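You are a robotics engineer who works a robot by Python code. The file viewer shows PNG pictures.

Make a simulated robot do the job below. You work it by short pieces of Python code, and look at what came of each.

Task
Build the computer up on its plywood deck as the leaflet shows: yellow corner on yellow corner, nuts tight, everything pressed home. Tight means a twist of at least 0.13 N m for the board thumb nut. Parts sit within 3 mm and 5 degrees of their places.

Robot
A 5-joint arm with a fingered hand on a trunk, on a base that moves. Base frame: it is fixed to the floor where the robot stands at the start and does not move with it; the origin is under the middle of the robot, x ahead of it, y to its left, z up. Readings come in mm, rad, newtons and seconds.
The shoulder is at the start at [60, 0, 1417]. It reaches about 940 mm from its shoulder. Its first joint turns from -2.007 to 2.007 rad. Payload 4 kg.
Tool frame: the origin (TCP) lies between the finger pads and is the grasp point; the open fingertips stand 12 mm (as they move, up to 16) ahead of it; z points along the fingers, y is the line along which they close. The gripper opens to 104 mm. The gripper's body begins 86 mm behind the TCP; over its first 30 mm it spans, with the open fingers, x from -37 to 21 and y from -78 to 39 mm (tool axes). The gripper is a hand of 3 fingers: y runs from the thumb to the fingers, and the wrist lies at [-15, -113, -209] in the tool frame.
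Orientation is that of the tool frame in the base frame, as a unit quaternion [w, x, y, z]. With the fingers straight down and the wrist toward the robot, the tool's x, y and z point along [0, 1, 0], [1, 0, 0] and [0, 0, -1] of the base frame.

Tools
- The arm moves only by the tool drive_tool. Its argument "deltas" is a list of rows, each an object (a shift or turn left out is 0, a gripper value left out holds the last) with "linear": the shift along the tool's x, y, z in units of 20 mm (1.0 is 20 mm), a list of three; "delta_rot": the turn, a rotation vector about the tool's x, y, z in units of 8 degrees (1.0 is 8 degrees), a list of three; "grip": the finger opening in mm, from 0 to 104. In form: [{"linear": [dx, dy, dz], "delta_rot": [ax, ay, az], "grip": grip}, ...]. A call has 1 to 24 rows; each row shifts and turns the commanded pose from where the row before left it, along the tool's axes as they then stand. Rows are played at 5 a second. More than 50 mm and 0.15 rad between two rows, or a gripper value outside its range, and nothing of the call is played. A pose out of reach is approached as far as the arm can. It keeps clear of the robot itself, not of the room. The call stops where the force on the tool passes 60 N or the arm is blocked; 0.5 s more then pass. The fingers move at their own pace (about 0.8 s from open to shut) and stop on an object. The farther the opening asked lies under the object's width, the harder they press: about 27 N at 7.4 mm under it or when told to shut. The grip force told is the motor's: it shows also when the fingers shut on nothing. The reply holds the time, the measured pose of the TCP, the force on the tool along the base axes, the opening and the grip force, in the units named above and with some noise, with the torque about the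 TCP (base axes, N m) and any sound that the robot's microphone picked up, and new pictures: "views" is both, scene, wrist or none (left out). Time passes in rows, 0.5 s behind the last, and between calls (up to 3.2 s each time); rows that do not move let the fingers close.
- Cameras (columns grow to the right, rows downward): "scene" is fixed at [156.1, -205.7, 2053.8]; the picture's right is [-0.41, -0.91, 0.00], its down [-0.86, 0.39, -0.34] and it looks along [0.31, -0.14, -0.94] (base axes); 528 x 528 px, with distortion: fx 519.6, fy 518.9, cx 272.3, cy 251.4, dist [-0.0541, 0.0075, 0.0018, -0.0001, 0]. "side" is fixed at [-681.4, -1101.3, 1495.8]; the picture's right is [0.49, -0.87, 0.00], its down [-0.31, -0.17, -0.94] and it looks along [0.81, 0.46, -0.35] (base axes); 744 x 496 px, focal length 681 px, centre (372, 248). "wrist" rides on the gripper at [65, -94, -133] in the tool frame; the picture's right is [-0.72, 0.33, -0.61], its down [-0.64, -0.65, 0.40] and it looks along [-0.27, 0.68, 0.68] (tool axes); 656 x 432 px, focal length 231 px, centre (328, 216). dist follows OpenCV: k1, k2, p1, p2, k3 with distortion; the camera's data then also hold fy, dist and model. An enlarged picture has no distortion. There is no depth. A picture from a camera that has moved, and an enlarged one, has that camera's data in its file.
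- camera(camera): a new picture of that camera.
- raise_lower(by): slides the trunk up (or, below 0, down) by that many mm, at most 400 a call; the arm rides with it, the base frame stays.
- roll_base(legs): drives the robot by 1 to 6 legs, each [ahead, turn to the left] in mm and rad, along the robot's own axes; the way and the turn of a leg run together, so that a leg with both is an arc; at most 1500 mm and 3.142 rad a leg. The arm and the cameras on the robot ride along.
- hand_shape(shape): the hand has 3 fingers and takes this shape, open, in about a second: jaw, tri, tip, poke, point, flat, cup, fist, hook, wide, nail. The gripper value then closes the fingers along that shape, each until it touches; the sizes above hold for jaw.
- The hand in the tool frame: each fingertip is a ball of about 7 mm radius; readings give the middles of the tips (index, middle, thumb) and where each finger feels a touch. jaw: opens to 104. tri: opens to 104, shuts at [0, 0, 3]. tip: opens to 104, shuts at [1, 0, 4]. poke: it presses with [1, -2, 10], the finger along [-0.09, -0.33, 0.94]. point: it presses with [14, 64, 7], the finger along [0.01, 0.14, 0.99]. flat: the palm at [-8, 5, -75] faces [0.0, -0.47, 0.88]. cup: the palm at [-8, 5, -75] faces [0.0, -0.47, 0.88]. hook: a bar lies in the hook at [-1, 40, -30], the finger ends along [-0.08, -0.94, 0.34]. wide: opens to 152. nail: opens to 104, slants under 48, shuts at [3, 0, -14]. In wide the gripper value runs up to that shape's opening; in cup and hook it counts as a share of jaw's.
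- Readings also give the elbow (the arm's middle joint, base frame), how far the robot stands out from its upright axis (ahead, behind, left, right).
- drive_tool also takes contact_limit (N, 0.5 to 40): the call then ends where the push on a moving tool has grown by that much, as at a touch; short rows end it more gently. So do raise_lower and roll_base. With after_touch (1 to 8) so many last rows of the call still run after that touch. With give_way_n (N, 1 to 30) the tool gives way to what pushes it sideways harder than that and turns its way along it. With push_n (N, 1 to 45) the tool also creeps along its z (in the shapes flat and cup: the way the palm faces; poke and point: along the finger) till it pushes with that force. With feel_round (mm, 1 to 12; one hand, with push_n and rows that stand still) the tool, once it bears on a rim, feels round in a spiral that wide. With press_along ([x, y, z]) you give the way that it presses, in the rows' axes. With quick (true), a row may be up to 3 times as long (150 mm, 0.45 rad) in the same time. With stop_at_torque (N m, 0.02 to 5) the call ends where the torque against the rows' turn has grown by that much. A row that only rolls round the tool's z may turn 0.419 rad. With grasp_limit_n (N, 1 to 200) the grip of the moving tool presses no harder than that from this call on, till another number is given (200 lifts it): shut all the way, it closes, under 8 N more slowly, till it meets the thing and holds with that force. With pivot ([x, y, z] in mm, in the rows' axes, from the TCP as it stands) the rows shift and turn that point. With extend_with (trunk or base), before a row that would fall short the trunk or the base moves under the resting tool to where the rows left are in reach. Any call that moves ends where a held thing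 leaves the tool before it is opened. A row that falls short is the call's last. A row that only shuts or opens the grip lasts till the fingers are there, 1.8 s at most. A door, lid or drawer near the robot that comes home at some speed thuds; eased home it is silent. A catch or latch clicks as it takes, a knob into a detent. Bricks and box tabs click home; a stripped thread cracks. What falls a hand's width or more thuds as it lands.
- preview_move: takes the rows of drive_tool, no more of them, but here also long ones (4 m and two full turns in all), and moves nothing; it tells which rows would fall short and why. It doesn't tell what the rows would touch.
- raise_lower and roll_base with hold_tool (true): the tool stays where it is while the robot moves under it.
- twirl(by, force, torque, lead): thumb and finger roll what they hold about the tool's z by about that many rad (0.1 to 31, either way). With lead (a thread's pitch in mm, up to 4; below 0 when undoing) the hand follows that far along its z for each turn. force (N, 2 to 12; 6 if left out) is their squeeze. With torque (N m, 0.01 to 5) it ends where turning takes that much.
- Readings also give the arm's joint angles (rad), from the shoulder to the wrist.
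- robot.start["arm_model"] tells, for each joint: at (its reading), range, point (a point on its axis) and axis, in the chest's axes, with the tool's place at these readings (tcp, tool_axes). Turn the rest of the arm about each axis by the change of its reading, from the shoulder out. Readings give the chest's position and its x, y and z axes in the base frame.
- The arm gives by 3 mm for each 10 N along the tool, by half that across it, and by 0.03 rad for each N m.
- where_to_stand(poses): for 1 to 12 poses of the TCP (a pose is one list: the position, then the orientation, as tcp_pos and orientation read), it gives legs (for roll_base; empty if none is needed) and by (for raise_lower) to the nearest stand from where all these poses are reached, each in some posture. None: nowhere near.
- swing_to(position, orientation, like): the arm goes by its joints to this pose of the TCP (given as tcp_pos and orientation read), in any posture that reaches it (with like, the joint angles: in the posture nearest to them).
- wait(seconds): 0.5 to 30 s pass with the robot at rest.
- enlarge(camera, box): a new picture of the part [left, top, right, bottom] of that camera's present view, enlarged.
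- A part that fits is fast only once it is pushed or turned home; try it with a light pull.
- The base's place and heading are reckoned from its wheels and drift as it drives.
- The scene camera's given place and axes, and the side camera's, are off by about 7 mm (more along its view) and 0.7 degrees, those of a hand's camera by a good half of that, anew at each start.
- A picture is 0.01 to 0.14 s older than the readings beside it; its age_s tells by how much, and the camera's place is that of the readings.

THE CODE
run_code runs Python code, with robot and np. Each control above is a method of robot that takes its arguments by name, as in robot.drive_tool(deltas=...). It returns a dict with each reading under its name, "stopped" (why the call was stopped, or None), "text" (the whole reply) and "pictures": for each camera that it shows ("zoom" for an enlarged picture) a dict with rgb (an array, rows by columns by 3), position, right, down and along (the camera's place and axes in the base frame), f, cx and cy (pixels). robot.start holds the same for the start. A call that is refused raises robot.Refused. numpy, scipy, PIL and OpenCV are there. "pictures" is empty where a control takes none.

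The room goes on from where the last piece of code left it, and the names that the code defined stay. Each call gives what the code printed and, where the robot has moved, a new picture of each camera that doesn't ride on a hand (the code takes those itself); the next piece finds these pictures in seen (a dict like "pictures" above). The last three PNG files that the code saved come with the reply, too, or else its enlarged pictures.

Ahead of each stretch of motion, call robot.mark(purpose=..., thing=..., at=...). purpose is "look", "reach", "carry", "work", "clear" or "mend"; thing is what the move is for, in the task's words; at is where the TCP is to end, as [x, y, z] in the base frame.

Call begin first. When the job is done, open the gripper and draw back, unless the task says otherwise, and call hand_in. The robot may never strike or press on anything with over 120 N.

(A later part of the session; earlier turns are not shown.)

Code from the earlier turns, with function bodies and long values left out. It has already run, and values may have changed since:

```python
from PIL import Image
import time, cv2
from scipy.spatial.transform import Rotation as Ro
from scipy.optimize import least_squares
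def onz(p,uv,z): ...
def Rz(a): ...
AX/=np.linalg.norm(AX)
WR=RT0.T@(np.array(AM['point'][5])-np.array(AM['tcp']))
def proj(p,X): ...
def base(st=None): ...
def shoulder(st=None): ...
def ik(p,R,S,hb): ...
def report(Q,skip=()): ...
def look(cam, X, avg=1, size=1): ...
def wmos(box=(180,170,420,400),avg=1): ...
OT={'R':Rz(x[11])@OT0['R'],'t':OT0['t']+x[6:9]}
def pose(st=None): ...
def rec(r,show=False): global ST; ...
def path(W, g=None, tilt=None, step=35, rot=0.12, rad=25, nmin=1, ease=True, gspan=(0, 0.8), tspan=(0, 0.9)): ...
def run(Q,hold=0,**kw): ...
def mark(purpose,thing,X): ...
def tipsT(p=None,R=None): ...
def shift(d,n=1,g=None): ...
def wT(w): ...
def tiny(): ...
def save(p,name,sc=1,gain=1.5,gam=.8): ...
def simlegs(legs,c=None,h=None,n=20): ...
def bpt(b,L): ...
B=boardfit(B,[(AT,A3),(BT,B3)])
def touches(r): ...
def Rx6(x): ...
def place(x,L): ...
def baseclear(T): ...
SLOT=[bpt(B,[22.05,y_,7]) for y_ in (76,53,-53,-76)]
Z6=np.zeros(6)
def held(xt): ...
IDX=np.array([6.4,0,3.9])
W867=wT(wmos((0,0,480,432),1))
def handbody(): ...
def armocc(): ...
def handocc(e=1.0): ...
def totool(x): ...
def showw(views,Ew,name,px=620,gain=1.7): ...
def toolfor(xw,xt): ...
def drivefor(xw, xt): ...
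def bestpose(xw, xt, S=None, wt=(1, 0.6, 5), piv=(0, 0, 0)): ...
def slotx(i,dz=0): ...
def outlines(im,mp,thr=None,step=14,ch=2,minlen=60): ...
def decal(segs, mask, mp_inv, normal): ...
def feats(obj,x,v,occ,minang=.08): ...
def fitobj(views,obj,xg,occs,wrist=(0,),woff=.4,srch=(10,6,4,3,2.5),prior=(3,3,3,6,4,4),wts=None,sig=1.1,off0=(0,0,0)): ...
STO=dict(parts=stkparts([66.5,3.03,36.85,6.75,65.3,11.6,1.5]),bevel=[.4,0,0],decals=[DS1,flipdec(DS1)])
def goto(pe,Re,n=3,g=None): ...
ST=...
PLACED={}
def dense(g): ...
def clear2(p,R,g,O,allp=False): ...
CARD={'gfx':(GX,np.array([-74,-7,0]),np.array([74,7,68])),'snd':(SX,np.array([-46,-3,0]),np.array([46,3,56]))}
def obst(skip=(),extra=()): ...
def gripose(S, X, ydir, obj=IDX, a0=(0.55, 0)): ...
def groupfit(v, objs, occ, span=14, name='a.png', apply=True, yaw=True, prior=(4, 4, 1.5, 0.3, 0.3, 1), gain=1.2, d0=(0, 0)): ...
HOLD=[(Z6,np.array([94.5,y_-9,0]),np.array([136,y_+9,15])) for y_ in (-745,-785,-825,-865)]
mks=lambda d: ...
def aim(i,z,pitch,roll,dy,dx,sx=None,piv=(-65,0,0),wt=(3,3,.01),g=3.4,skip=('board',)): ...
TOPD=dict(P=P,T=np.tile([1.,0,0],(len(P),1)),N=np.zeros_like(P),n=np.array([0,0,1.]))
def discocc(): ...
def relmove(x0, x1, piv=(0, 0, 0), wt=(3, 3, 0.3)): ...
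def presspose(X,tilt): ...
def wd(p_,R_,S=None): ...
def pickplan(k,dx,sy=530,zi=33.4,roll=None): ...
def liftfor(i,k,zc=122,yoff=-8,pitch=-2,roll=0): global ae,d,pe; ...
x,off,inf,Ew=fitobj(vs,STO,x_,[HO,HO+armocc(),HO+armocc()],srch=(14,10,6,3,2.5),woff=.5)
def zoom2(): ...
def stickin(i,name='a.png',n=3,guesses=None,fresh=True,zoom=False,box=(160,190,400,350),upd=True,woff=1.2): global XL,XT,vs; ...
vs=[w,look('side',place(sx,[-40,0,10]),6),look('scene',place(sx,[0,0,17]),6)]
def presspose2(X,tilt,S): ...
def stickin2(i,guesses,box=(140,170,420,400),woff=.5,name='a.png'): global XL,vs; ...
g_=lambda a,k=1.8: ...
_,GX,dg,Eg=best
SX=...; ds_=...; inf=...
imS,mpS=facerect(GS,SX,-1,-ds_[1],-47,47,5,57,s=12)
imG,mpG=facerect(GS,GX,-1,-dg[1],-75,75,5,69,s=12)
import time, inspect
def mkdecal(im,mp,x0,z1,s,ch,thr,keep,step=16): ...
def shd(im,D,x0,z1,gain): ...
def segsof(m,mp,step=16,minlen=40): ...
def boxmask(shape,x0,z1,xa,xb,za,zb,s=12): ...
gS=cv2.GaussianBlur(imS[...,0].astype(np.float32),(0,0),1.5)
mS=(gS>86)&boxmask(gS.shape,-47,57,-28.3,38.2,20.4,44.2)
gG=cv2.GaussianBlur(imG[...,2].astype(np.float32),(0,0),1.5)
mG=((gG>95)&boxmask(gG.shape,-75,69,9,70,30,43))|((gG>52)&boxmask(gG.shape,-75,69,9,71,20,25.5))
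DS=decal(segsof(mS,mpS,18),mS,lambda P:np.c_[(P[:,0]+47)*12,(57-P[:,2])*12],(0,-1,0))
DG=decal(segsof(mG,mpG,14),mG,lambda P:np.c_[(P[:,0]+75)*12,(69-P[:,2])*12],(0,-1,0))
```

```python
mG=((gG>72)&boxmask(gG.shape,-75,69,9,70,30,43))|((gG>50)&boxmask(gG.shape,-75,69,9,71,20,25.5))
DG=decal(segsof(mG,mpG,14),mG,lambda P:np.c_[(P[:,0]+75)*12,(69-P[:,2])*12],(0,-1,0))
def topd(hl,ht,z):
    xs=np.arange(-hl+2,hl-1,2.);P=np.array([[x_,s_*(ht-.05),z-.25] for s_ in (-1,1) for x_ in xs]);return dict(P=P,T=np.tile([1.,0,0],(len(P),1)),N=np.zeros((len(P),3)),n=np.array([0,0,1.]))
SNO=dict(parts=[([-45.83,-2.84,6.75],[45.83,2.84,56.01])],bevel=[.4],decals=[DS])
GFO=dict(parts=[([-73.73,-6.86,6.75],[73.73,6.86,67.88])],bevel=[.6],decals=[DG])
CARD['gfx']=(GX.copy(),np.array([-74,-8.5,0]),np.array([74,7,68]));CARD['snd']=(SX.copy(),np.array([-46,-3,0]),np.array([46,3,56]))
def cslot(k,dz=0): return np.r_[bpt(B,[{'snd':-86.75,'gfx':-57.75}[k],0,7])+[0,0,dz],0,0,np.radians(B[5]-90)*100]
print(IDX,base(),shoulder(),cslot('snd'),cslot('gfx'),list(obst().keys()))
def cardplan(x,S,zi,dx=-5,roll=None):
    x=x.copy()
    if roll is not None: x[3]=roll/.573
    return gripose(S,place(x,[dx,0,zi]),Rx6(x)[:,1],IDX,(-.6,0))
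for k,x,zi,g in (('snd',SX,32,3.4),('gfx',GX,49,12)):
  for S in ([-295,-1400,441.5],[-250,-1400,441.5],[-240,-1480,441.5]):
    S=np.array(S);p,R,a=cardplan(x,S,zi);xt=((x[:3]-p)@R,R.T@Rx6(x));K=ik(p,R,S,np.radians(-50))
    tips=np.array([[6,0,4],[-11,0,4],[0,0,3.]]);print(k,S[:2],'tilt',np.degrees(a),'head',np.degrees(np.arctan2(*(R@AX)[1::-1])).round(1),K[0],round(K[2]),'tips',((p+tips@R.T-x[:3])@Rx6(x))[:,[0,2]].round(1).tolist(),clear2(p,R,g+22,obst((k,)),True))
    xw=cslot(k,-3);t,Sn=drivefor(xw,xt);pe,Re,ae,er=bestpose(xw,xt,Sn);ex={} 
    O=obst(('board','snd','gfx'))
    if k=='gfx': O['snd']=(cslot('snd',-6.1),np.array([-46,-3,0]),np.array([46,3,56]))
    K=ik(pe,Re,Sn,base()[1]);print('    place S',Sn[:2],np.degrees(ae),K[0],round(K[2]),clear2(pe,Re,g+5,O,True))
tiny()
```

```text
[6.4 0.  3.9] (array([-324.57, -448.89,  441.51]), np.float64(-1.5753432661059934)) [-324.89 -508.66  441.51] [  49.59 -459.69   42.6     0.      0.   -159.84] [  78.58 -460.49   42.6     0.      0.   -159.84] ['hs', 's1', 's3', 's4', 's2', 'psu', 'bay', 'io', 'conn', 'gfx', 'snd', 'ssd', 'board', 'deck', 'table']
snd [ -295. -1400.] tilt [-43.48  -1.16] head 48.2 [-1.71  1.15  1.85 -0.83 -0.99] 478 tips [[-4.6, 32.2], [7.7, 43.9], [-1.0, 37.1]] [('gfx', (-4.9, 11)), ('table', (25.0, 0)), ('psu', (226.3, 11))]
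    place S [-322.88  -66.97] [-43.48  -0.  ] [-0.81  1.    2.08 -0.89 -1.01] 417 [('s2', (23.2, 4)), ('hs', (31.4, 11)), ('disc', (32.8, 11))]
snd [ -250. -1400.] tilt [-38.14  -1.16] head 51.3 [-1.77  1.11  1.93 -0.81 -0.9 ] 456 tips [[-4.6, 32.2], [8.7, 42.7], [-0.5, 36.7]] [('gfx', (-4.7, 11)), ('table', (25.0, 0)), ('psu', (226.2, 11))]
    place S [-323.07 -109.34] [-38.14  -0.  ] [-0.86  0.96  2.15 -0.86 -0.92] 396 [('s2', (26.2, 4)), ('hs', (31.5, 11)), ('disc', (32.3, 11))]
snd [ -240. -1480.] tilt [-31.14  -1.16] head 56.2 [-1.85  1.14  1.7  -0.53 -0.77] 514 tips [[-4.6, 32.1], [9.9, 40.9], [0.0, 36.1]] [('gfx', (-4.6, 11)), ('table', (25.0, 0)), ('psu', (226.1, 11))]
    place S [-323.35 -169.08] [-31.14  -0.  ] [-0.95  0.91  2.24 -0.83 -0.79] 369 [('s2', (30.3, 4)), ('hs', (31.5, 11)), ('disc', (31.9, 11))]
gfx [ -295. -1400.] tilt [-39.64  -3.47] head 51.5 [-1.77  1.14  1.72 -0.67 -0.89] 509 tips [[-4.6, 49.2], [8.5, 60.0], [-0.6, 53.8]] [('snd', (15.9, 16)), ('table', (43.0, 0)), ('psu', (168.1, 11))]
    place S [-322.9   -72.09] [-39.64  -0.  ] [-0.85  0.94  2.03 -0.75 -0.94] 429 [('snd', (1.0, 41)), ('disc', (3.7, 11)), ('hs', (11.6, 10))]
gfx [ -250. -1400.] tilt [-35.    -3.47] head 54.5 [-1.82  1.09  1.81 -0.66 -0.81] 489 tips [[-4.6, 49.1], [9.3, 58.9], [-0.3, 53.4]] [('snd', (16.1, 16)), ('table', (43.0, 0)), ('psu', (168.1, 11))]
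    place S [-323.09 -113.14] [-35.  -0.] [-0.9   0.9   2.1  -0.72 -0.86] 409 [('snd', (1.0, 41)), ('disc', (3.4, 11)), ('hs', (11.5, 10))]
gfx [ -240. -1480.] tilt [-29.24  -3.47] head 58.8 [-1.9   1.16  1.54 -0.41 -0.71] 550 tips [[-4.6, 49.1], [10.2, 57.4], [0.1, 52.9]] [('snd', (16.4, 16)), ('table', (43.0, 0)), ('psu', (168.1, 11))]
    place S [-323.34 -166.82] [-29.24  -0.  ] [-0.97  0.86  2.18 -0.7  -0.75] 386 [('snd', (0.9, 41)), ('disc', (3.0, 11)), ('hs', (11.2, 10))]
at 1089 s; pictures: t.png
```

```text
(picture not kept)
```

```python
for g in (3.4,12,25): H=dense(g);print(g,H[[0,4,8,9,10,11,12,13,14,15,16]].round(1).tolist())
S=np.array([-250,-1430,441.5])
for zi in (32,36,39,42):
  for S in ([-295,-1400,441.5],[-250,-1420,441.5],[-240,-1480,441.5],[-200,-1540,441.5]):
    p,R,a=cardplan(SX,np.array(S),zi,roll=2.5);tips=np.array([[6,0,4],[-11,0,4],[0,0,3.]]);H=dense(12);X=p+H[11,:3]@R.T
    print(zi,S[:2],np.degrees(a).round(1),((p+tips@R.T-SX[:3])@Rx6(SX))[:,2].round(1),'pip',X.round(1),[clear2(p,R,g,obst(('snd',)))[1] for g in (3.4,12,16)])
tiny()
```

```text
3.4 [[6.5, 8.7, 4.0, 7.3], [9.5, 25.9, -33.0, 9.0], [-11.5, 16.0, -2.0, 7.8], [-12.0, 23.2, -8.0, 8.3], [-12.5, 31.1, -17.5, 8.6], [-13.0, 39.0, -27.0, 9.0], [-13.0, 37.0, -46.5, 9.0], [-13.0, 35.0, -66.0, 9.0], [0.0, -9.7, 3.0, 8.2], [0.0, -12.7, -7.0, 8.3], [0.0, -17.2, -17.0, 9.0]]
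12 [[6.5, 13.0, 4.0, 7.3], [9.5, 29.3, -33.0, 9.0], [-11.5, 20.2, -2.0, 7.8], [-12.0, 27.5, -8.0, 8.3], [-12.5, 34.6, -17.5, 8.6], [-13.0, 41.6, -27.0, 9.0], [-13.0, 38.3, -46.5, 9.0], [-13.0, 35.0, -66.0, 9.0], [0.0, -14.0, 3.0, 8.2], [0.0, -17.0, -7.0, 8.3], [0.0, -21.5, -17.0, 9.0]]
25 [[6.5, 19.5, 4.0, 7.3], [9.5, 34.5, -33.0, 9.0], [-11.5, 26.8, -2.0, 7.8], [-12.0, 34.0, -8.0, 8.3], [-12.5, 39.8, -17.5, 8.6], [-13.0, 45.5, -27.0, 9.0], [-13.0, 40.2, -46.5, 9.0], [-13.0, 35.0, -66.0, 9.0], [0.0, -20.5, 3.0, 8.2], [0.0, -23.5, -7.0, 8.3], [0.0, -28.0, -17.0, 9.0]]
32 [-295, -1400] [-44.7  -2.5] [32.2 44.2 37.1] pip [ 102.1 -936.5   69.4] [(3.3, 11), (0.7, 11), (-0.4, 11)]
32 [-250, -1420] [-37.5  -2.5] [32.2 42.5 36.6] pip [ 106.6 -936.5   70.1] [(3.4, 11), (0.9, 11), (-0.2, 11)]
32 [-240, -1480] [-32.   -2.5] [32.1 41.1 36.1] pip [ 110.  -936.5   70.3] [(3.5, 11), (1.0, 11), (-0.1, 11)]
32 [-200, -1540] [-25.4  -2.5] [32.1 39.4 35.6] pip [ 114.2 -936.5   70. ] [(3.4, 11), (0.9, 11), (-0.2, 11)]
36 [-295, -1400] [-44.7  -2.5] [36.2 48.2 41.1] pip [ 102.  -936.7   73.4] [(4.6, 11), (2.4, 11), (1.4, 11)]
36 [-250, -1420] [-37.5  -2.5] [36.2 46.5 40.6] pip [ 106.6 -936.7   74.1] [(5.0, 11), (2.8, 11), (1.9, 11)]
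36 [-240, -1480] [-32.1  -2.5] [36.1 45.1 40.1] pip [ 110.  -936.7   74.3] [(5.0, 11), (2.9, 11), (2.0, 11)]
36 [-200, -1540] [-25.4  -2.5] [36.1 43.4 39.6] pip [ 114.2 -936.7   74. ] [(4.9, 11), (2.8, 11), (1.8, 11)]
39 [-295, -1400] [-44.7  -2.5] [39.2 51.2 44.1] pip [ 102.  -936.8   76.4] [(6.2, 11), (4.3, 11), (3.5, 11)]
39 [-250, -1420] [-37.5  -2.5] [39.2 49.5 43.6] pip [ 106.6 -936.8   77.1] [(6.7, 11), (4.8, 11), (4.0, 11)]
39 [-240, -1480] [-32.1  -2.5] [39.1 48.1 43.1] pip [ 110.  -936.8   77.3] [(6.8, 11), (4.9, 11), (4.2, 11)]
39 [-200, -1540] [-25.4  -2.5] [39.1 46.4 42.6] pip [ 114.2 -936.8   77. ] [(6.6, 11), (4.8, 11), (4.0, 11)]
42 [-295, -1400] [-44.8  -2.5] [42.2 54.2 47.1] pip [ 102.  -936.9   79.4] [(8.3, 11), (6.6, 11), (5.7, 38)]
42 [-250, -1420] [-37.5  -2.5] [42.2 52.5 46.6] pip [ 106.6 -937.    80.1] [(8.8, 11), (7.1, 38), (5.9, 38)]
42 [-240, -1480] [-32.1  -2.5] [42.1 51.1 46.1] pip [ 110.  -937.    80.3] [(8.9, 11), (7.0, 38), (5.9, 38)]
42 [-200, -1540] [-25.5  -2.5] [42.1 49.4 45.6] pip [ 114.2 -936.9   80. ] [(8.7, 11), (6.7, 38), (5.6, 38)]
at 1089 s; pictures: t.png
```

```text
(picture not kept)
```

```python
Q=path([[190,-412,168]],g=14,tilt=np.radians([-31,-2]),step=22);report(Q)
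c0,h0=base();sol=least_squares(lambda x:simlegs([[x[0],0],[x[1],np.radians(-45)-h0]])[-1,:2]-[-282,-1438],[880,120]).x
LG=[[round(float(sol[0]),1),0],[round(float(sol[1]),1),round(float(np.radians(-45)-h0),4)]];print(LG,baseclear(simlegs(LG)))
pS,RS,aS=cardplan(SX,np.array([-240,-1480,441.5]),40,roll=2.)
mark('reach','sound card',pS)
r=run(Q);print(pose()[0],ST['joint_angles'] if 'joint_angles' in ST else list(ST.keys()))
```

```text
rows 7 clear (23.4, 'disc', 7, 0) | q (array([-1.79,  0.67,  2.15, -0.59, -0.76]), array([-1.77,  0.68,  2.21, -0.35, -0.29]), 396)
[[876.0, 0], [125.6, 0.7899]] {'legL': 260, 'legR': 59, 'bin': 882, 'wall': 414}
T [ 190.11 -412.52  166.9 ] ypp [ 45.37 -30.83  -1.69] F [ 0.13 -0.29  0.  ] gap 12.9 gf 0.0 stops so far: 1
[ 190.11 -412.52  166.9 ] ['stopped', 'text', 'time_s', 'tcp_pos', 'orientation', 'force', 'moment', 'finger_gap', 'grip_force', 'shape', 'fingertips', 'joint angles', 'elbow', "joints allow a turn about the tool's z of", 'trunk travel left (down, up)', 'robot x, y, heading', 'stands out', 'chest position', 'chest axes', 'stops so far', 'pictures']
at 1091 s; pictures: scene, side
```

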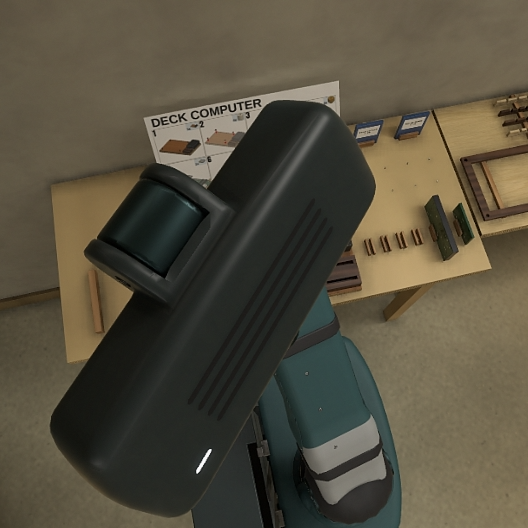

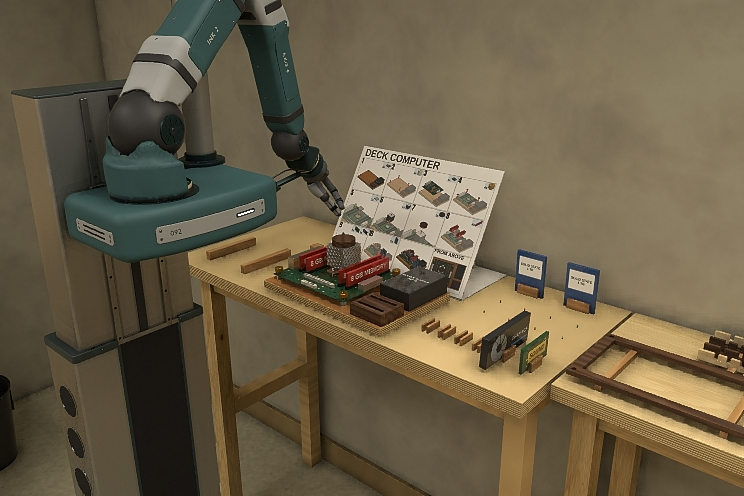

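```python
W1091=wT(wmos((100,0,560,432)))
r=rec(robot.roll_base(legs=LG));print(r['stopped'],base(),shoulder())
w=wT(wmos((0,0,656,432),1));Wc0=w;save(w,'a.png',.3,1.3)
```

```text
T [   45.77 -1053.58   169.2 ] ypp [ 91.55 -30.83  -1.69] F [0.16 0.42 0.3 ] gap 12.9 gf 0.1 stops so far: 1
None (array([ -281.76, -1445.12,   443.81]), np.float64(-0.771291063909834)) [ -238.72 -1486.96   443.81]
at 1097 s; pictures: scene, side, a.png
```

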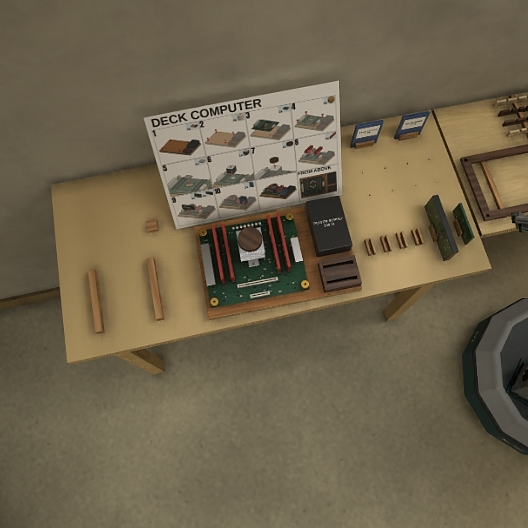

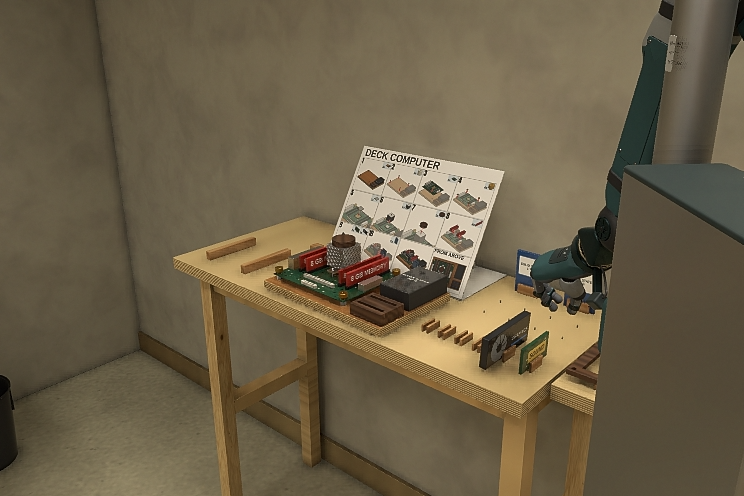

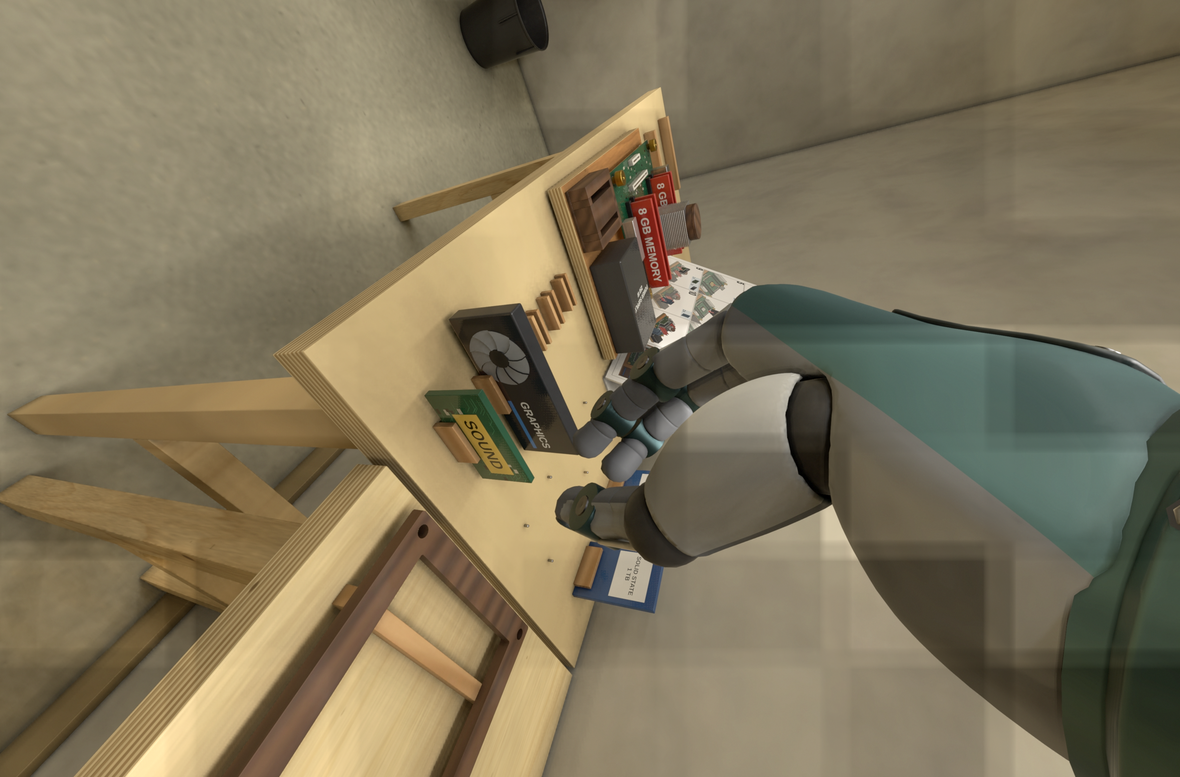

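```python
HS=(Z6,np.array([94.5,-984,0]),np.array([136,-966,20]));HG=(Z6,np.array([94.5,-927.5,0]),np.array([136,-902.5,20]))
bS=lambda x:(x,np.array([-46,-3,6.7]),np.array([46,3,56]));bG=lambda x:(x,np.array([-74,-7,6.7]),np.array([74,7,68]))
def stickx(i): return slotx(i,-6.1)
print([SLOT[i] for i in range(len(SLOT))] if not isinstance(SLOT,dict) else SLOT)
HO=handocc()+handbody()
groupfit(w,[(SNO,SX,[HS]),(GFO,GX,[HG,HS,bS(SX)])],HO,span=25,apply=False,prior=(6,6,3,.5,.5,2))
```

```text
[array([ 160.44, -386.72,   42.6 ]), array([ 159.81, -409.71,   42.6 ]), array([ 156.89, -515.67,   42.6 ]), array([ 156.25, -538.66,   42.6 ])]
seen shift [-11.32  -4.86   1.84] turn [ 0.07 -0.15  1.09] n 1153 954 0.5 tcp moves [ 9.78  6.17 -1.57]
at 1097 s; pictures: a.png
```

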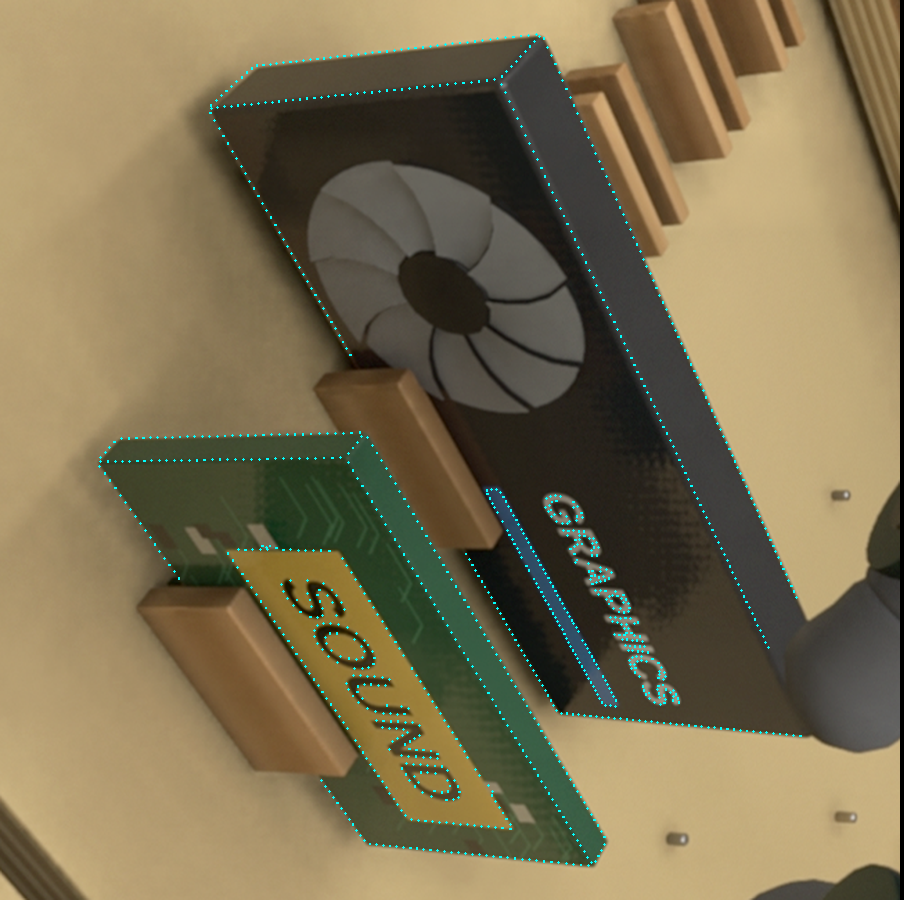

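```python
groupfit(w,[(SNO,SX,[HS]),(GFO,GX,[HG,HS,bS(SX)])],HO,span=25,name=None,prior=(6,6,3,.5,.5,2))
S=shoulder();pS,RS,aS=cardplan(SX,S,40,dx=-4.6,roll=1.8);print(pS,np.degrees(aS),ik(pS,RS,S,base()[1]),clear2(pS,RS,14,obst(('snd',)),True))
up=Rx6(SX)[:,2];ph=pS+up*32
Q=path([ph+[-8,-10,30],ph],tilt=aS,step=26,rad=30);report(Q)
print(min(clear2(q[0],q[1],14,obst())[1] for q in Q))
mark('reach','sound card',pS);r=run(Q,hold=1)
w=wT(wmos((100,130,460,432),1));HO=handocc()+handbody()
groupfit(w,[(SNO,SX,[HS]),(GFO,GX,[HG,HS,bS(SX)])],HO,span=5,apply=False)
```

```text
seen shift [-11.32  -4.86   1.84] turn [ 0.07 -0.15  1.09] n 1153 954 0.5 tcp moves [ 9.78  6.17 -1.57]
T [   55.55 -1047.41   167.63] [ 90.46 -30.83  -1.69] S [ -237.11 -1475.31   442.24]
[ 113.87 -976.55   46.68] [-31.65  -1.8 ] (array([-1.77,  1.11,  1.74, -0.56, -0.77]), array([  -58.48, -1208.8 ,   558.72]), np.float64(503.99364669954576)) [('gfx', (4.3, 11)), ('table', (33.0, 0)), ('psu', (230.9, 11))]
rows 7 clear (11.1, 'snd', 0, 6) | q (array([-1.78,  0.7 ,  1.8 , -0.58, -0.77]), array([-1.77,  1.03,  2.17, -0.53, -0.76]), 491)
(11.9, 0)
T [ 114.2  -976.02   79.  ] ypp [ 90.09 -31.62  -1.79] F [-0.66 -0.55 -0.4 ] gap 12.9 gf 0.0 stops so far: 1
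seen shift [0.86 0.89 0.99] turn [ 0.13 -0.27 -0.05] n 903 615 0.51 tcp moves [-0.47 -0.72 -0.91]
at 1099 s; pictures: scene, side, a.png
```

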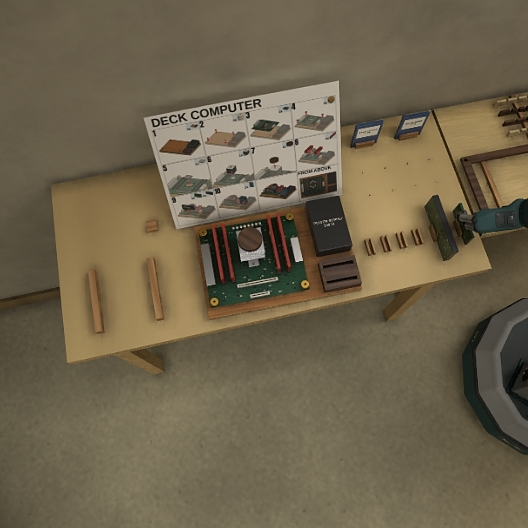

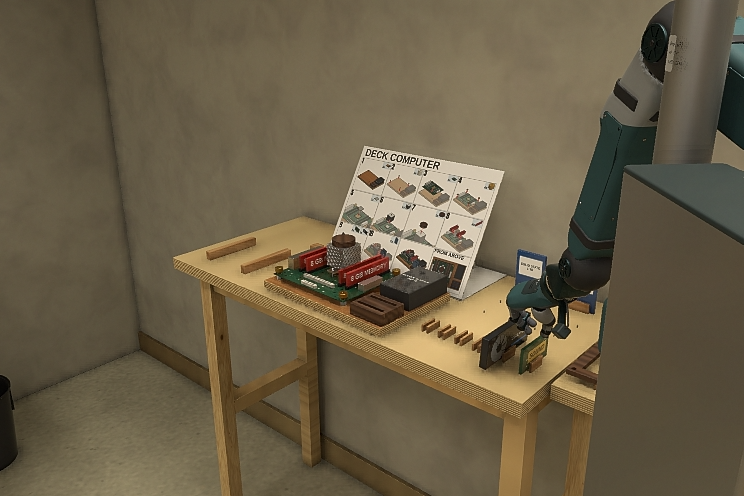

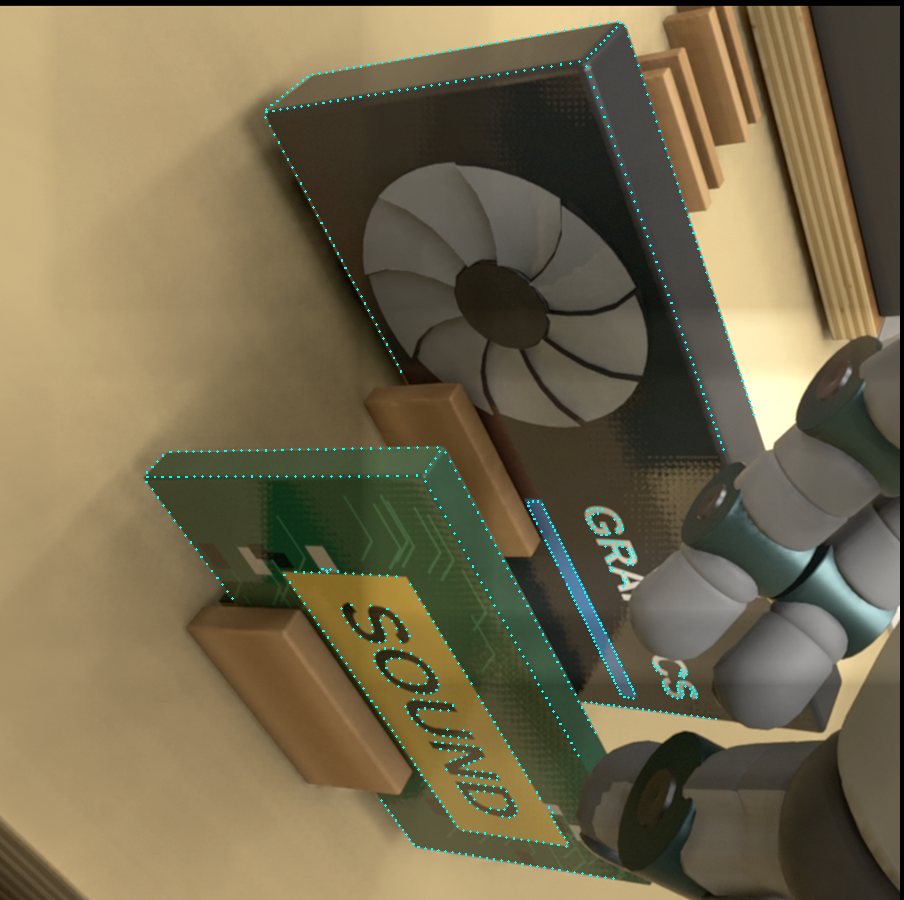

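```python
OT['t']=OT['t']+np.array([-.3,-.5,-.6])
print(((tipsT()-SX[:3])@Rx6(SX)).round(1))
S=shoulder();pS,RS,aS=cardplan(SX,S,40,dx=-4.6,roll=1.6)
r=run(goto(pS,RS,4),hold=1,contact_limit=4);print(r['stopped'],touches());print(((tipsT()-SX[:3])@Rx6(SX)).round(1))
if not r['stopped']:
    r=rec(robot.drive_tool(deltas=[{'grip':0},{},{}],grasp_limit_n=13));print(touches(),((tipsT()-SX[:3])@Rx6(SX)).round(1))
    XT=totool(SX)
def cviews(x,n=2,cams=('side','scene'),box=(130,170,420,400),zc=28):
    c_=place(x,[0,0,zc]);return [wT(wmos(box,1))]+[look(c,c_,n) for c in cams]
vs=cviews(SX);HO=handocc()+handbody()
x,off,inf,Ew=fitobj(vs,SNO,SX,[HO+[HS],HO+[HS],HO+[HS]+armocc()],srch=(8,6,3,2.5),woff=1.);print(x[:3],x[3:]*.573,off,inf);showw(vs,Ew,'a.png',px=660,gain=1.5)
```

```text
[[ -5.1  13.6  72. ]
 [ 10.8  13.8  81. ]
 [  0.4 -14.3  75.9]]
T [ 114.34 -978.07   45.7 ] ypp [ 89.97 -31.56  -1.69] F [0.28 0.22 0.  ] gap 12.9 gf 0.1 stops so far: 1
Traceback (most recent call last):
  File "code439", line 4, in <module>
    r=run(goto(pS,RS,4),hold=1,contact_limit=4);print(r['stopped'],touches());print(((tipsT()-SX[:3])@Rx6(SX)).round(1))
                                                                   ~~~~~~~^^
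TypeError: touches() missing 1 required positional argument: 'r'
at 1101 s; pictures: scene, side
```

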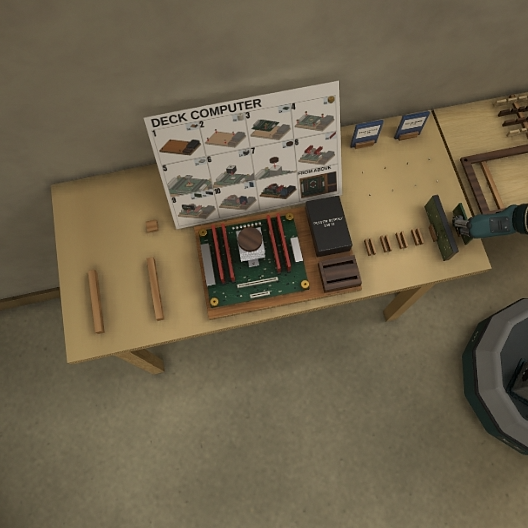

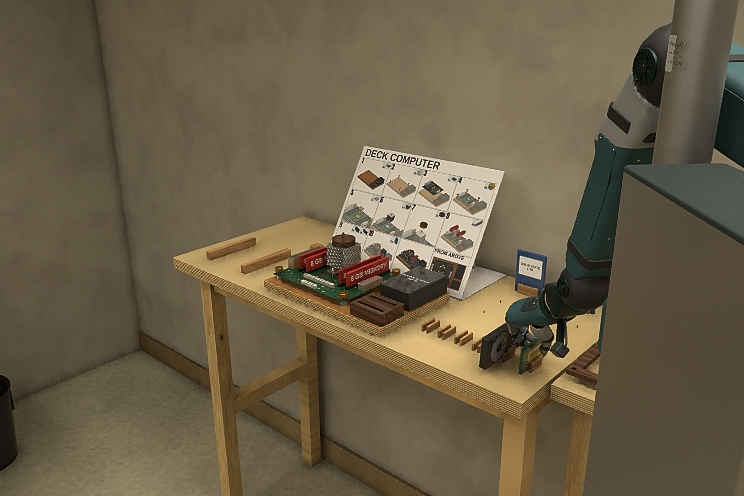

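```python
print(r['stopped'],touches(r),pS);print(((tipsT()-SX[:3])@Rx6(SX)).round(1))
def cviews(x,n=2,cams=('side','scene'),box=(130,170,420,400),zc=28):
    c_=place(x,[0,0,zc]);return [wT(wmos(box,1))]+[look(c,c_,n) for c in cams]
vs=cviews(SX);HO=handocc()+handbody()
x,off,inf,Ew=fitobj(vs,SNO,SX,[HO+[HS],HO+[HS],HO+[HS]+armocc()],srch=(8,6,3,2.5),woff=1.);print(x[:3],x[3:]*.573,off,inf);showw(vs,Ew,'a.png',px=660,gain=1.5)
```

```text
None None [ 113.89 -976.38   46.68]
[[ -4.7  11.4  39.3]
 [ 11.3  11.6  48.3]
 [  0.8 -16.6  43.3]]
[ 114.95 -975.17    0.07] [1.08 0.06 0.1 ] [ 0.24 -0.96 -0.77] ([(235, 191, 0.59), (291, 274, 0.31), (166, 165, 0.38)], array([0.11, 0.09, 0.09, 0.2 , 0.16, 0.14]))
at 1101 s; pictures: a.png
```

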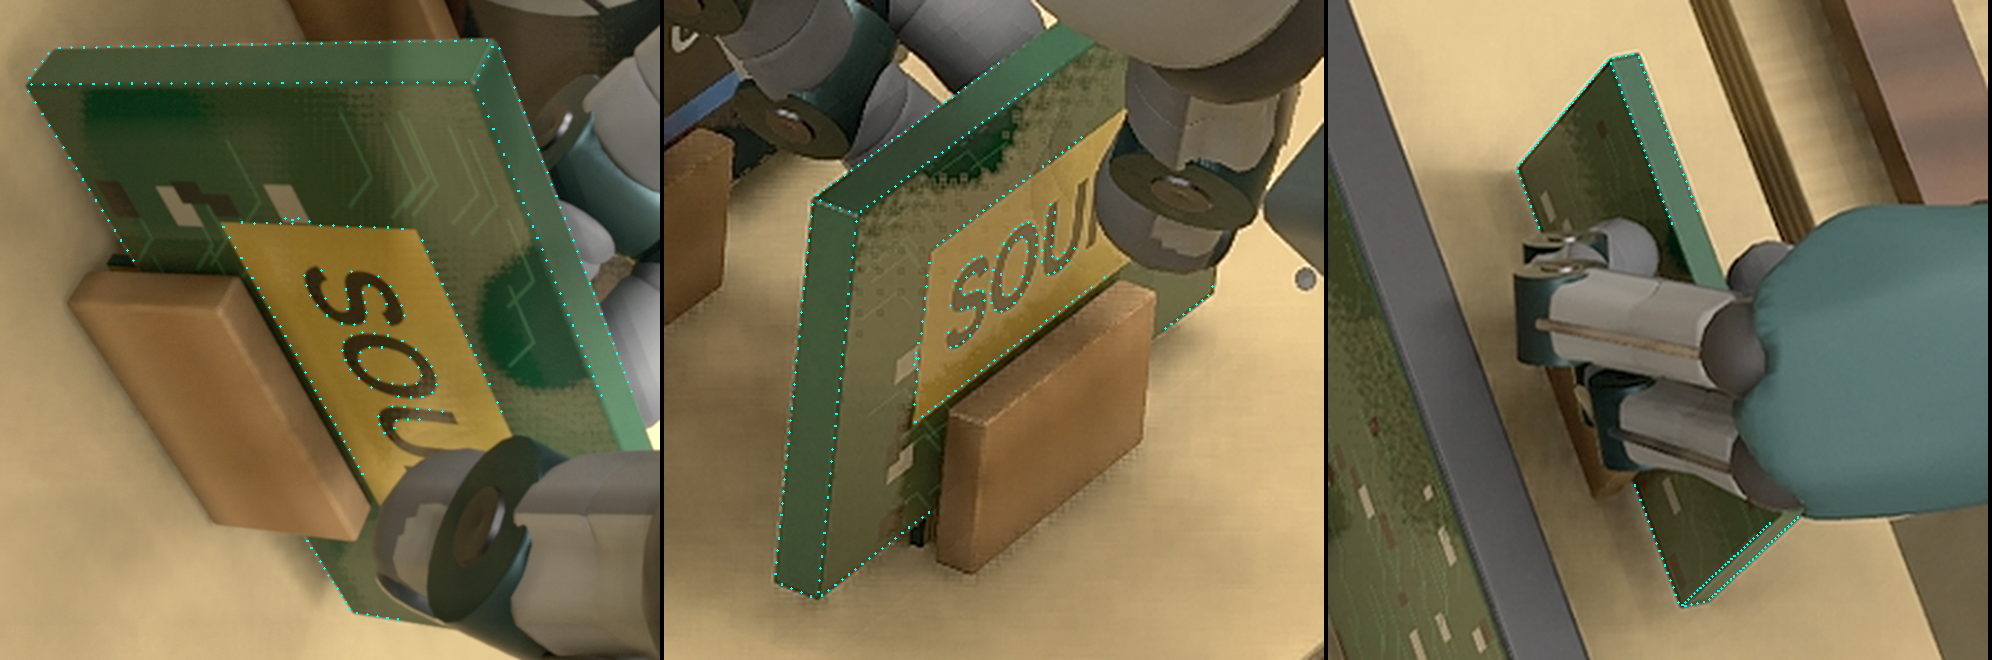

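```python
OT['t']=OT['t']+np.array([-.2,.8,.6])
r=rec(robot.drive_tool(deltas=[{'linear':[0,.04,0],'grip':0},{},{}],grasp_limit_n=13));print(touches(r),((tipsT()-SX[:3])@Rx6(SX)).round(1))
vs=cviews(SX);HO=handocc()+handbody()
x,off,inf,Ew=fitobj(vs,SNO,SX,[HO+[HS],HO+[HS],HO+[HS]+armocc()],srch=(8,6,3,2.5),woff=1.);print(x[:3],x[3:]*.573,off,inf);showw(vs,Ew,'a.png',px=660,gain=1.5);XT=totool(x+np.r_[off,0,0,0]);print(XT[0],np.degrees(Ro.from_matrix(XT[1]).as_euler('xyz')))
```

```text
T [ 113.06 -976.54   46.28] ypp [ 90.01 -31.48  -1.74] F [ 0.81 -0.04  0.7 ] gap 2.2 gf 13.4 mean force: [0.24, 0.51, -0.3] touch: [[6.3, 2.5, 4.2], [-12.2, 3.2, 4.3], [0.2, -3.6, 3.3]] stops so far: 1
[[6.3, 2.5, 4.2], [-12.2, 3.2, 4.3], [0.2, -3.6, 3.3]] [[-4.1  7.6 39.6]
 [ 9.4  7.5 49.2]
 [-0.6 -8.8 43.7]]
[ 115.34 -974.69    0.4 ] [ 2.01 -1.22 -0.51] [-0.43 -0.57 -0.12] ([(276, 219, 0.52), (263, 246, 0.31), (168, 167, 0.32)], array([0.11, 0.08, 0.09, 0.19, 0.15, 0.11]))
[22.46 -0.11 40.21] [ 179.98  -30.25 -179.42]
at 1102 s; pictures: scene, side, a.png
```

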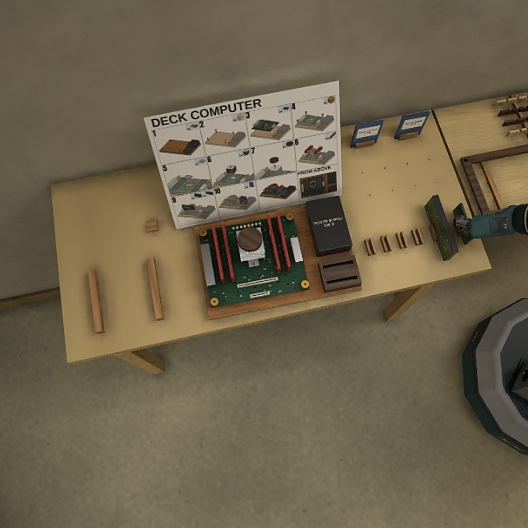

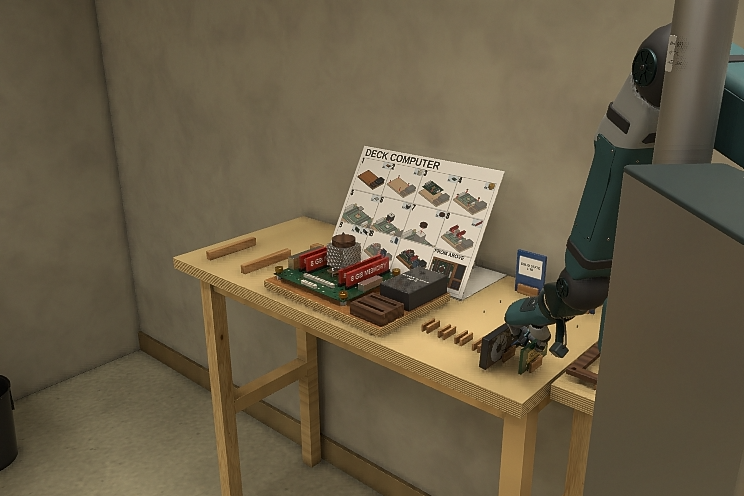

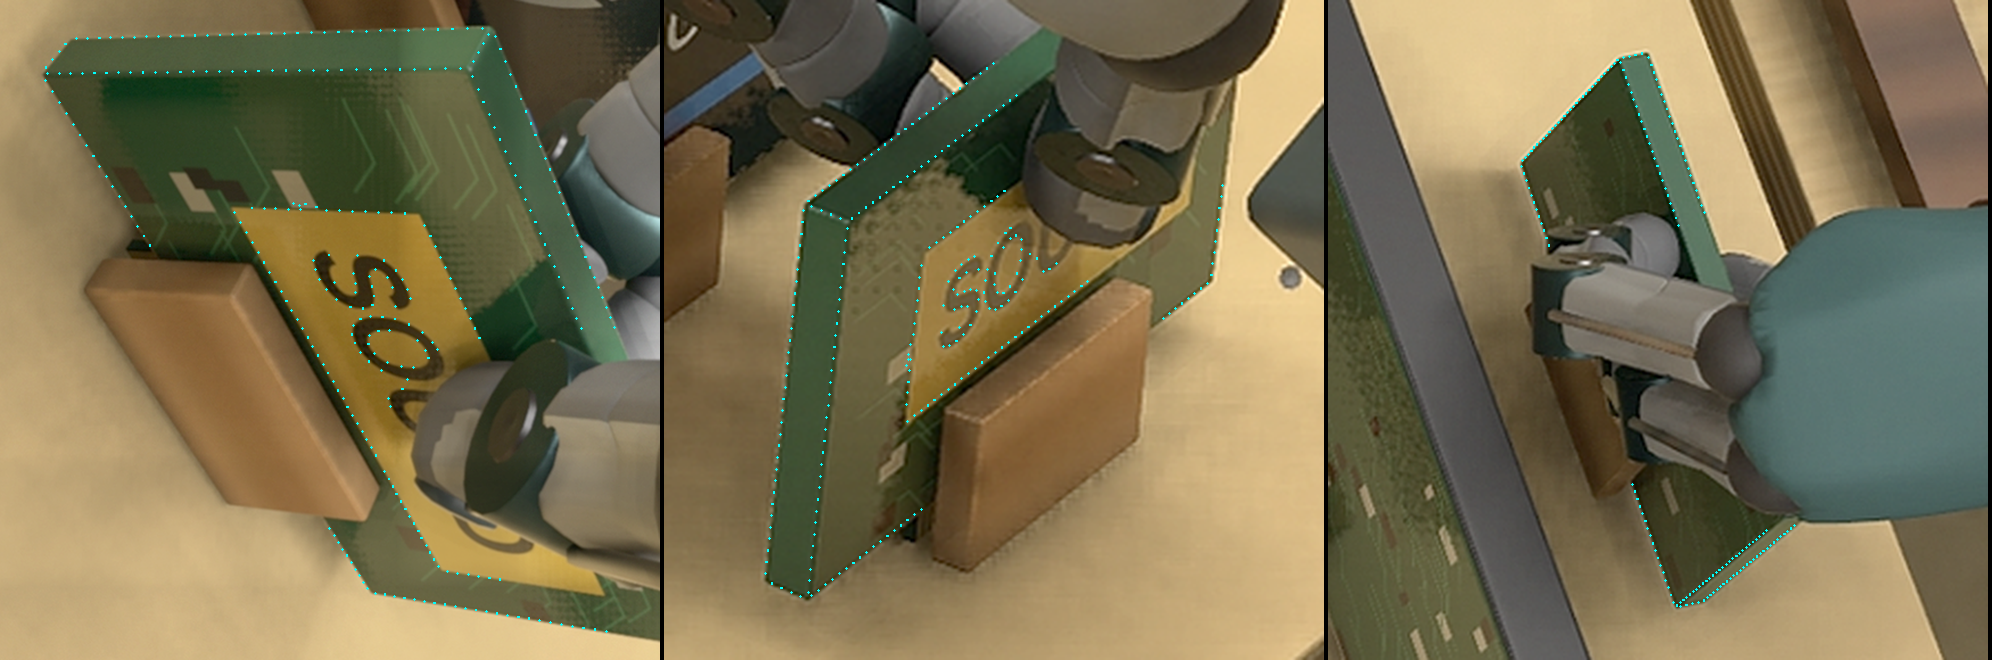

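```python
Pn=np.array([[x_,y_,z_] for x_ in (0,250) for y_ in (-1300,-1750) for z_ in (0,150)],float);ims=[]
for n in [k for k,v in list(globals().items()) if isinstance(v,dict) and 'rgb' in v and 'position' in v]:
    v=globals()[n]
    try: uv=proj(v,Pn)
    except Exception: continue
    h_,w_=v['rgb'].shape[:2];ok=(uv[:,0]>0)&(uv[:,0]<w_)&(uv[:,1]>0)&(uv[:,1]<h_)&((Pn-v['position'])@v['along']>0)
    if ok.sum()>=6: print(n,v['rgb'].shape,np.round(v['position']),ok.sum());ims.append(n)
tiny()
```

```text
W0 (432, 656, 3) [ 112. -154. 1030.] 8
WC (432, 656, 3) [ 112. -154. 1030.] 8
W867 (2592, 2880, 3) [  73. -651.  201.] 8
at 1102 s; pictures: t.png
```

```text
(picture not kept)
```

```python
uv=proj(W867,Pn);print(uv.round());lo=np.maximum(uv.min(0)-250,0).astype(int);hi=(uv.max(0)+250).astype(int)
im=W867['rgb'].copy()
for u in uv: cv2.circle(im,tuple(int(a) for a in u),8,(255,0,255),-1)
Image.fromarray(im[lo[1]:hi[1],lo[0]:hi[0]]).save('a.png')
```

```text
[[2591.  658.]
 [2797.  208.]
 [2613.  414.]
 [2741.  107.]
 [2025.  503.]
 [2095.   50.]
 [2235.  320.]
 [2307.   13.]]
at 1102 s; pictures: a.png
```

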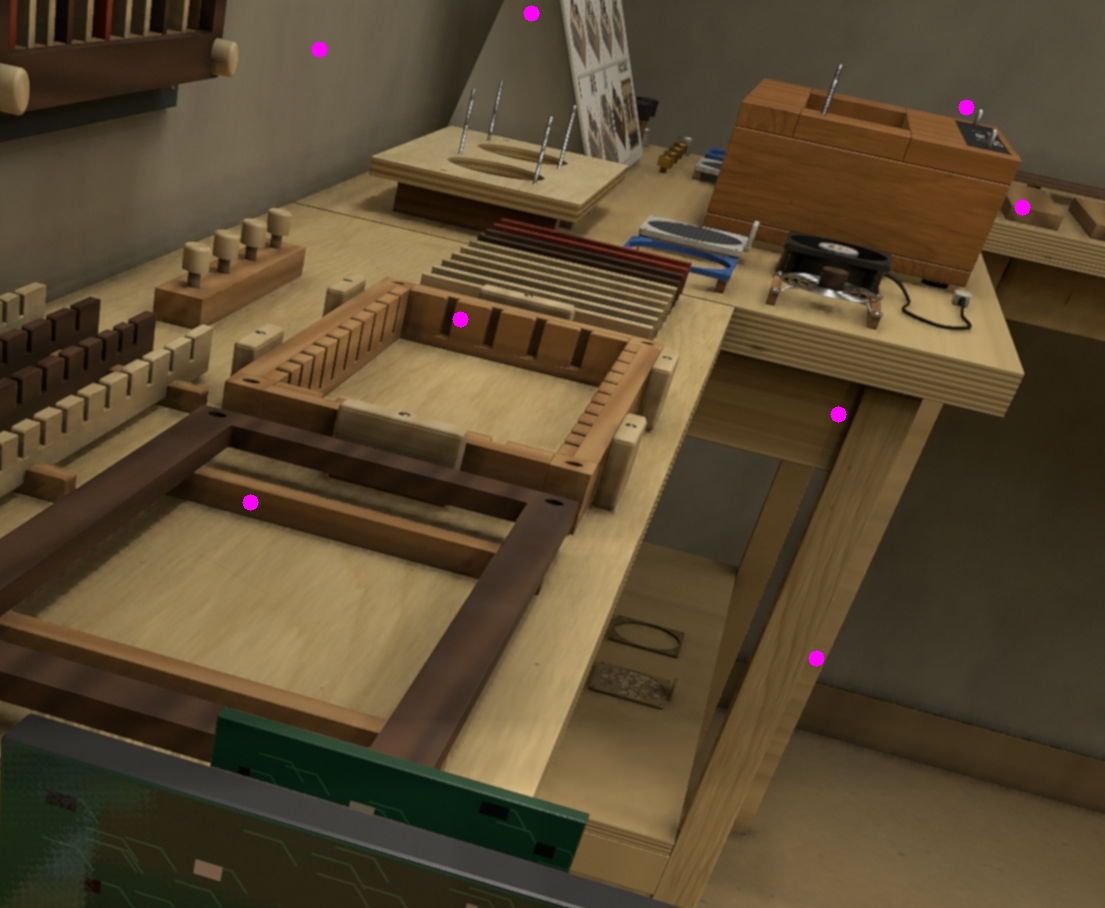

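```python
for u in ((730,310),(1020,375),(970,285),(705,225),(655,345),(300,205)): print(u,onz(W867,np.array(u)+lo,0).round())
xw=cslot('snd',4);h1=np.radians(-90.3)
def standfor(xw,xt,sx=-325):
    p_,R_=toolfor(xw,xt);W=p_+R_@WR;a=R_@AX;return np.array([sx,W[1]+(sx-W[0])*a[1]/a[0],441.5])
Sn=standfor(xw,XT);pe,Re,ae,er=bestpose(xw,XT,Sn);print(Sn,pe,np.degrees(ae),er)
rel=Rz(-h1)@(pe-Sn);print(rel);pc=shoulder()+Rz(base()[1])@rel;print(pc)
tiny()
```

```text
(730, 310) [   89. -2008.     0.]
(1020, 375) [ -132. -2028.     0.]
(970, 285) [ -112. -2419.     0.]
(705, 225) [  143. -2407.     0.]
(655, 345) [  127. -1819.     0.]
(300, 205) [  441. -2013.     0.]
[-325.   -179.54  441.5 ] [  49.93 -458.84   92.65] [-30.25   0.27] [ 0. -0. -0.]
[ 277.33  376.39 -348.85]
[  225.16 -1407.82    93.39]
at 1102 s; pictures: t.png
```

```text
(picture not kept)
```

```python
p,R=pose();up=Rx6(held(XT))[:,2];pc[2]=140
Q=shift(up*5)+path([p+up*26,p+[4,-25,88],pc],tilt=ae,step=38,rad=45,tspan=(.2,.9))
print(len(Q),[np.round(q[0]).tolist() for q in Q[:7]]);report(Q,('snd',))
mark('carry','sound card',pe)
r=run(Q,grasp_limit_n=13);print(r['stopped'],touches(r))
xg=held(XT);w=wT(wmos((130,170,420,400),1));HO=handocc()+handbody()
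x,off,inf,Ew=fitobj([w],SNO,xg,[HO],srch=(10,6,3,2.5),woff=.01);print((x-xg)[:3].round(2),((x-xg)[3:]*.573).round(2),inf);showw([w],Ew,'a.png',px=1000,gain=1.5)
```

```text
16 [[113.0, -977.0, 51.0], [113.0, -978.0, 67.0], [115.0, -989.0, 102.0], [120.0, -1013.0, 128.0], [129.0, -1047.0, 135.0], [139.0, -1083.0, 135.0], [148.0, -1119.0, 136.0]]
rows 16 clear (11.7, 'gfx', 11, 0) | q (array([-1.77,  0.7 ,  1.75, -0.71, -0.77]), array([-0.97,  1.1 ,  2.34, -0.52, -0.77]), 502)
T [  225.73 -1407.84   141.3 ] ypp [ 43.92 -29.98   0.29] F [-0.94 -0.78 -0.5 ] gap 2.4 gf 13.3 touch: [[6.0, 2.9, 3.9], [-10.4, 2.7, 3.0], [0.3, -3.4, 2.9]] stops so far: 1
None [[6.0, 2.9, 3.9], [-10.4, 2.7, 3.0], [0.3, -3.4, 2.9]]
[-1.62 -1.28 -0.09] [-2.53  1.25 -1.49] ([(290, 240, 0.5)], array([0.21, 0.09, 0.16, 0.21, 0.21, 0.15]))
at 1106 s; pictures: scene, side, a.png
```

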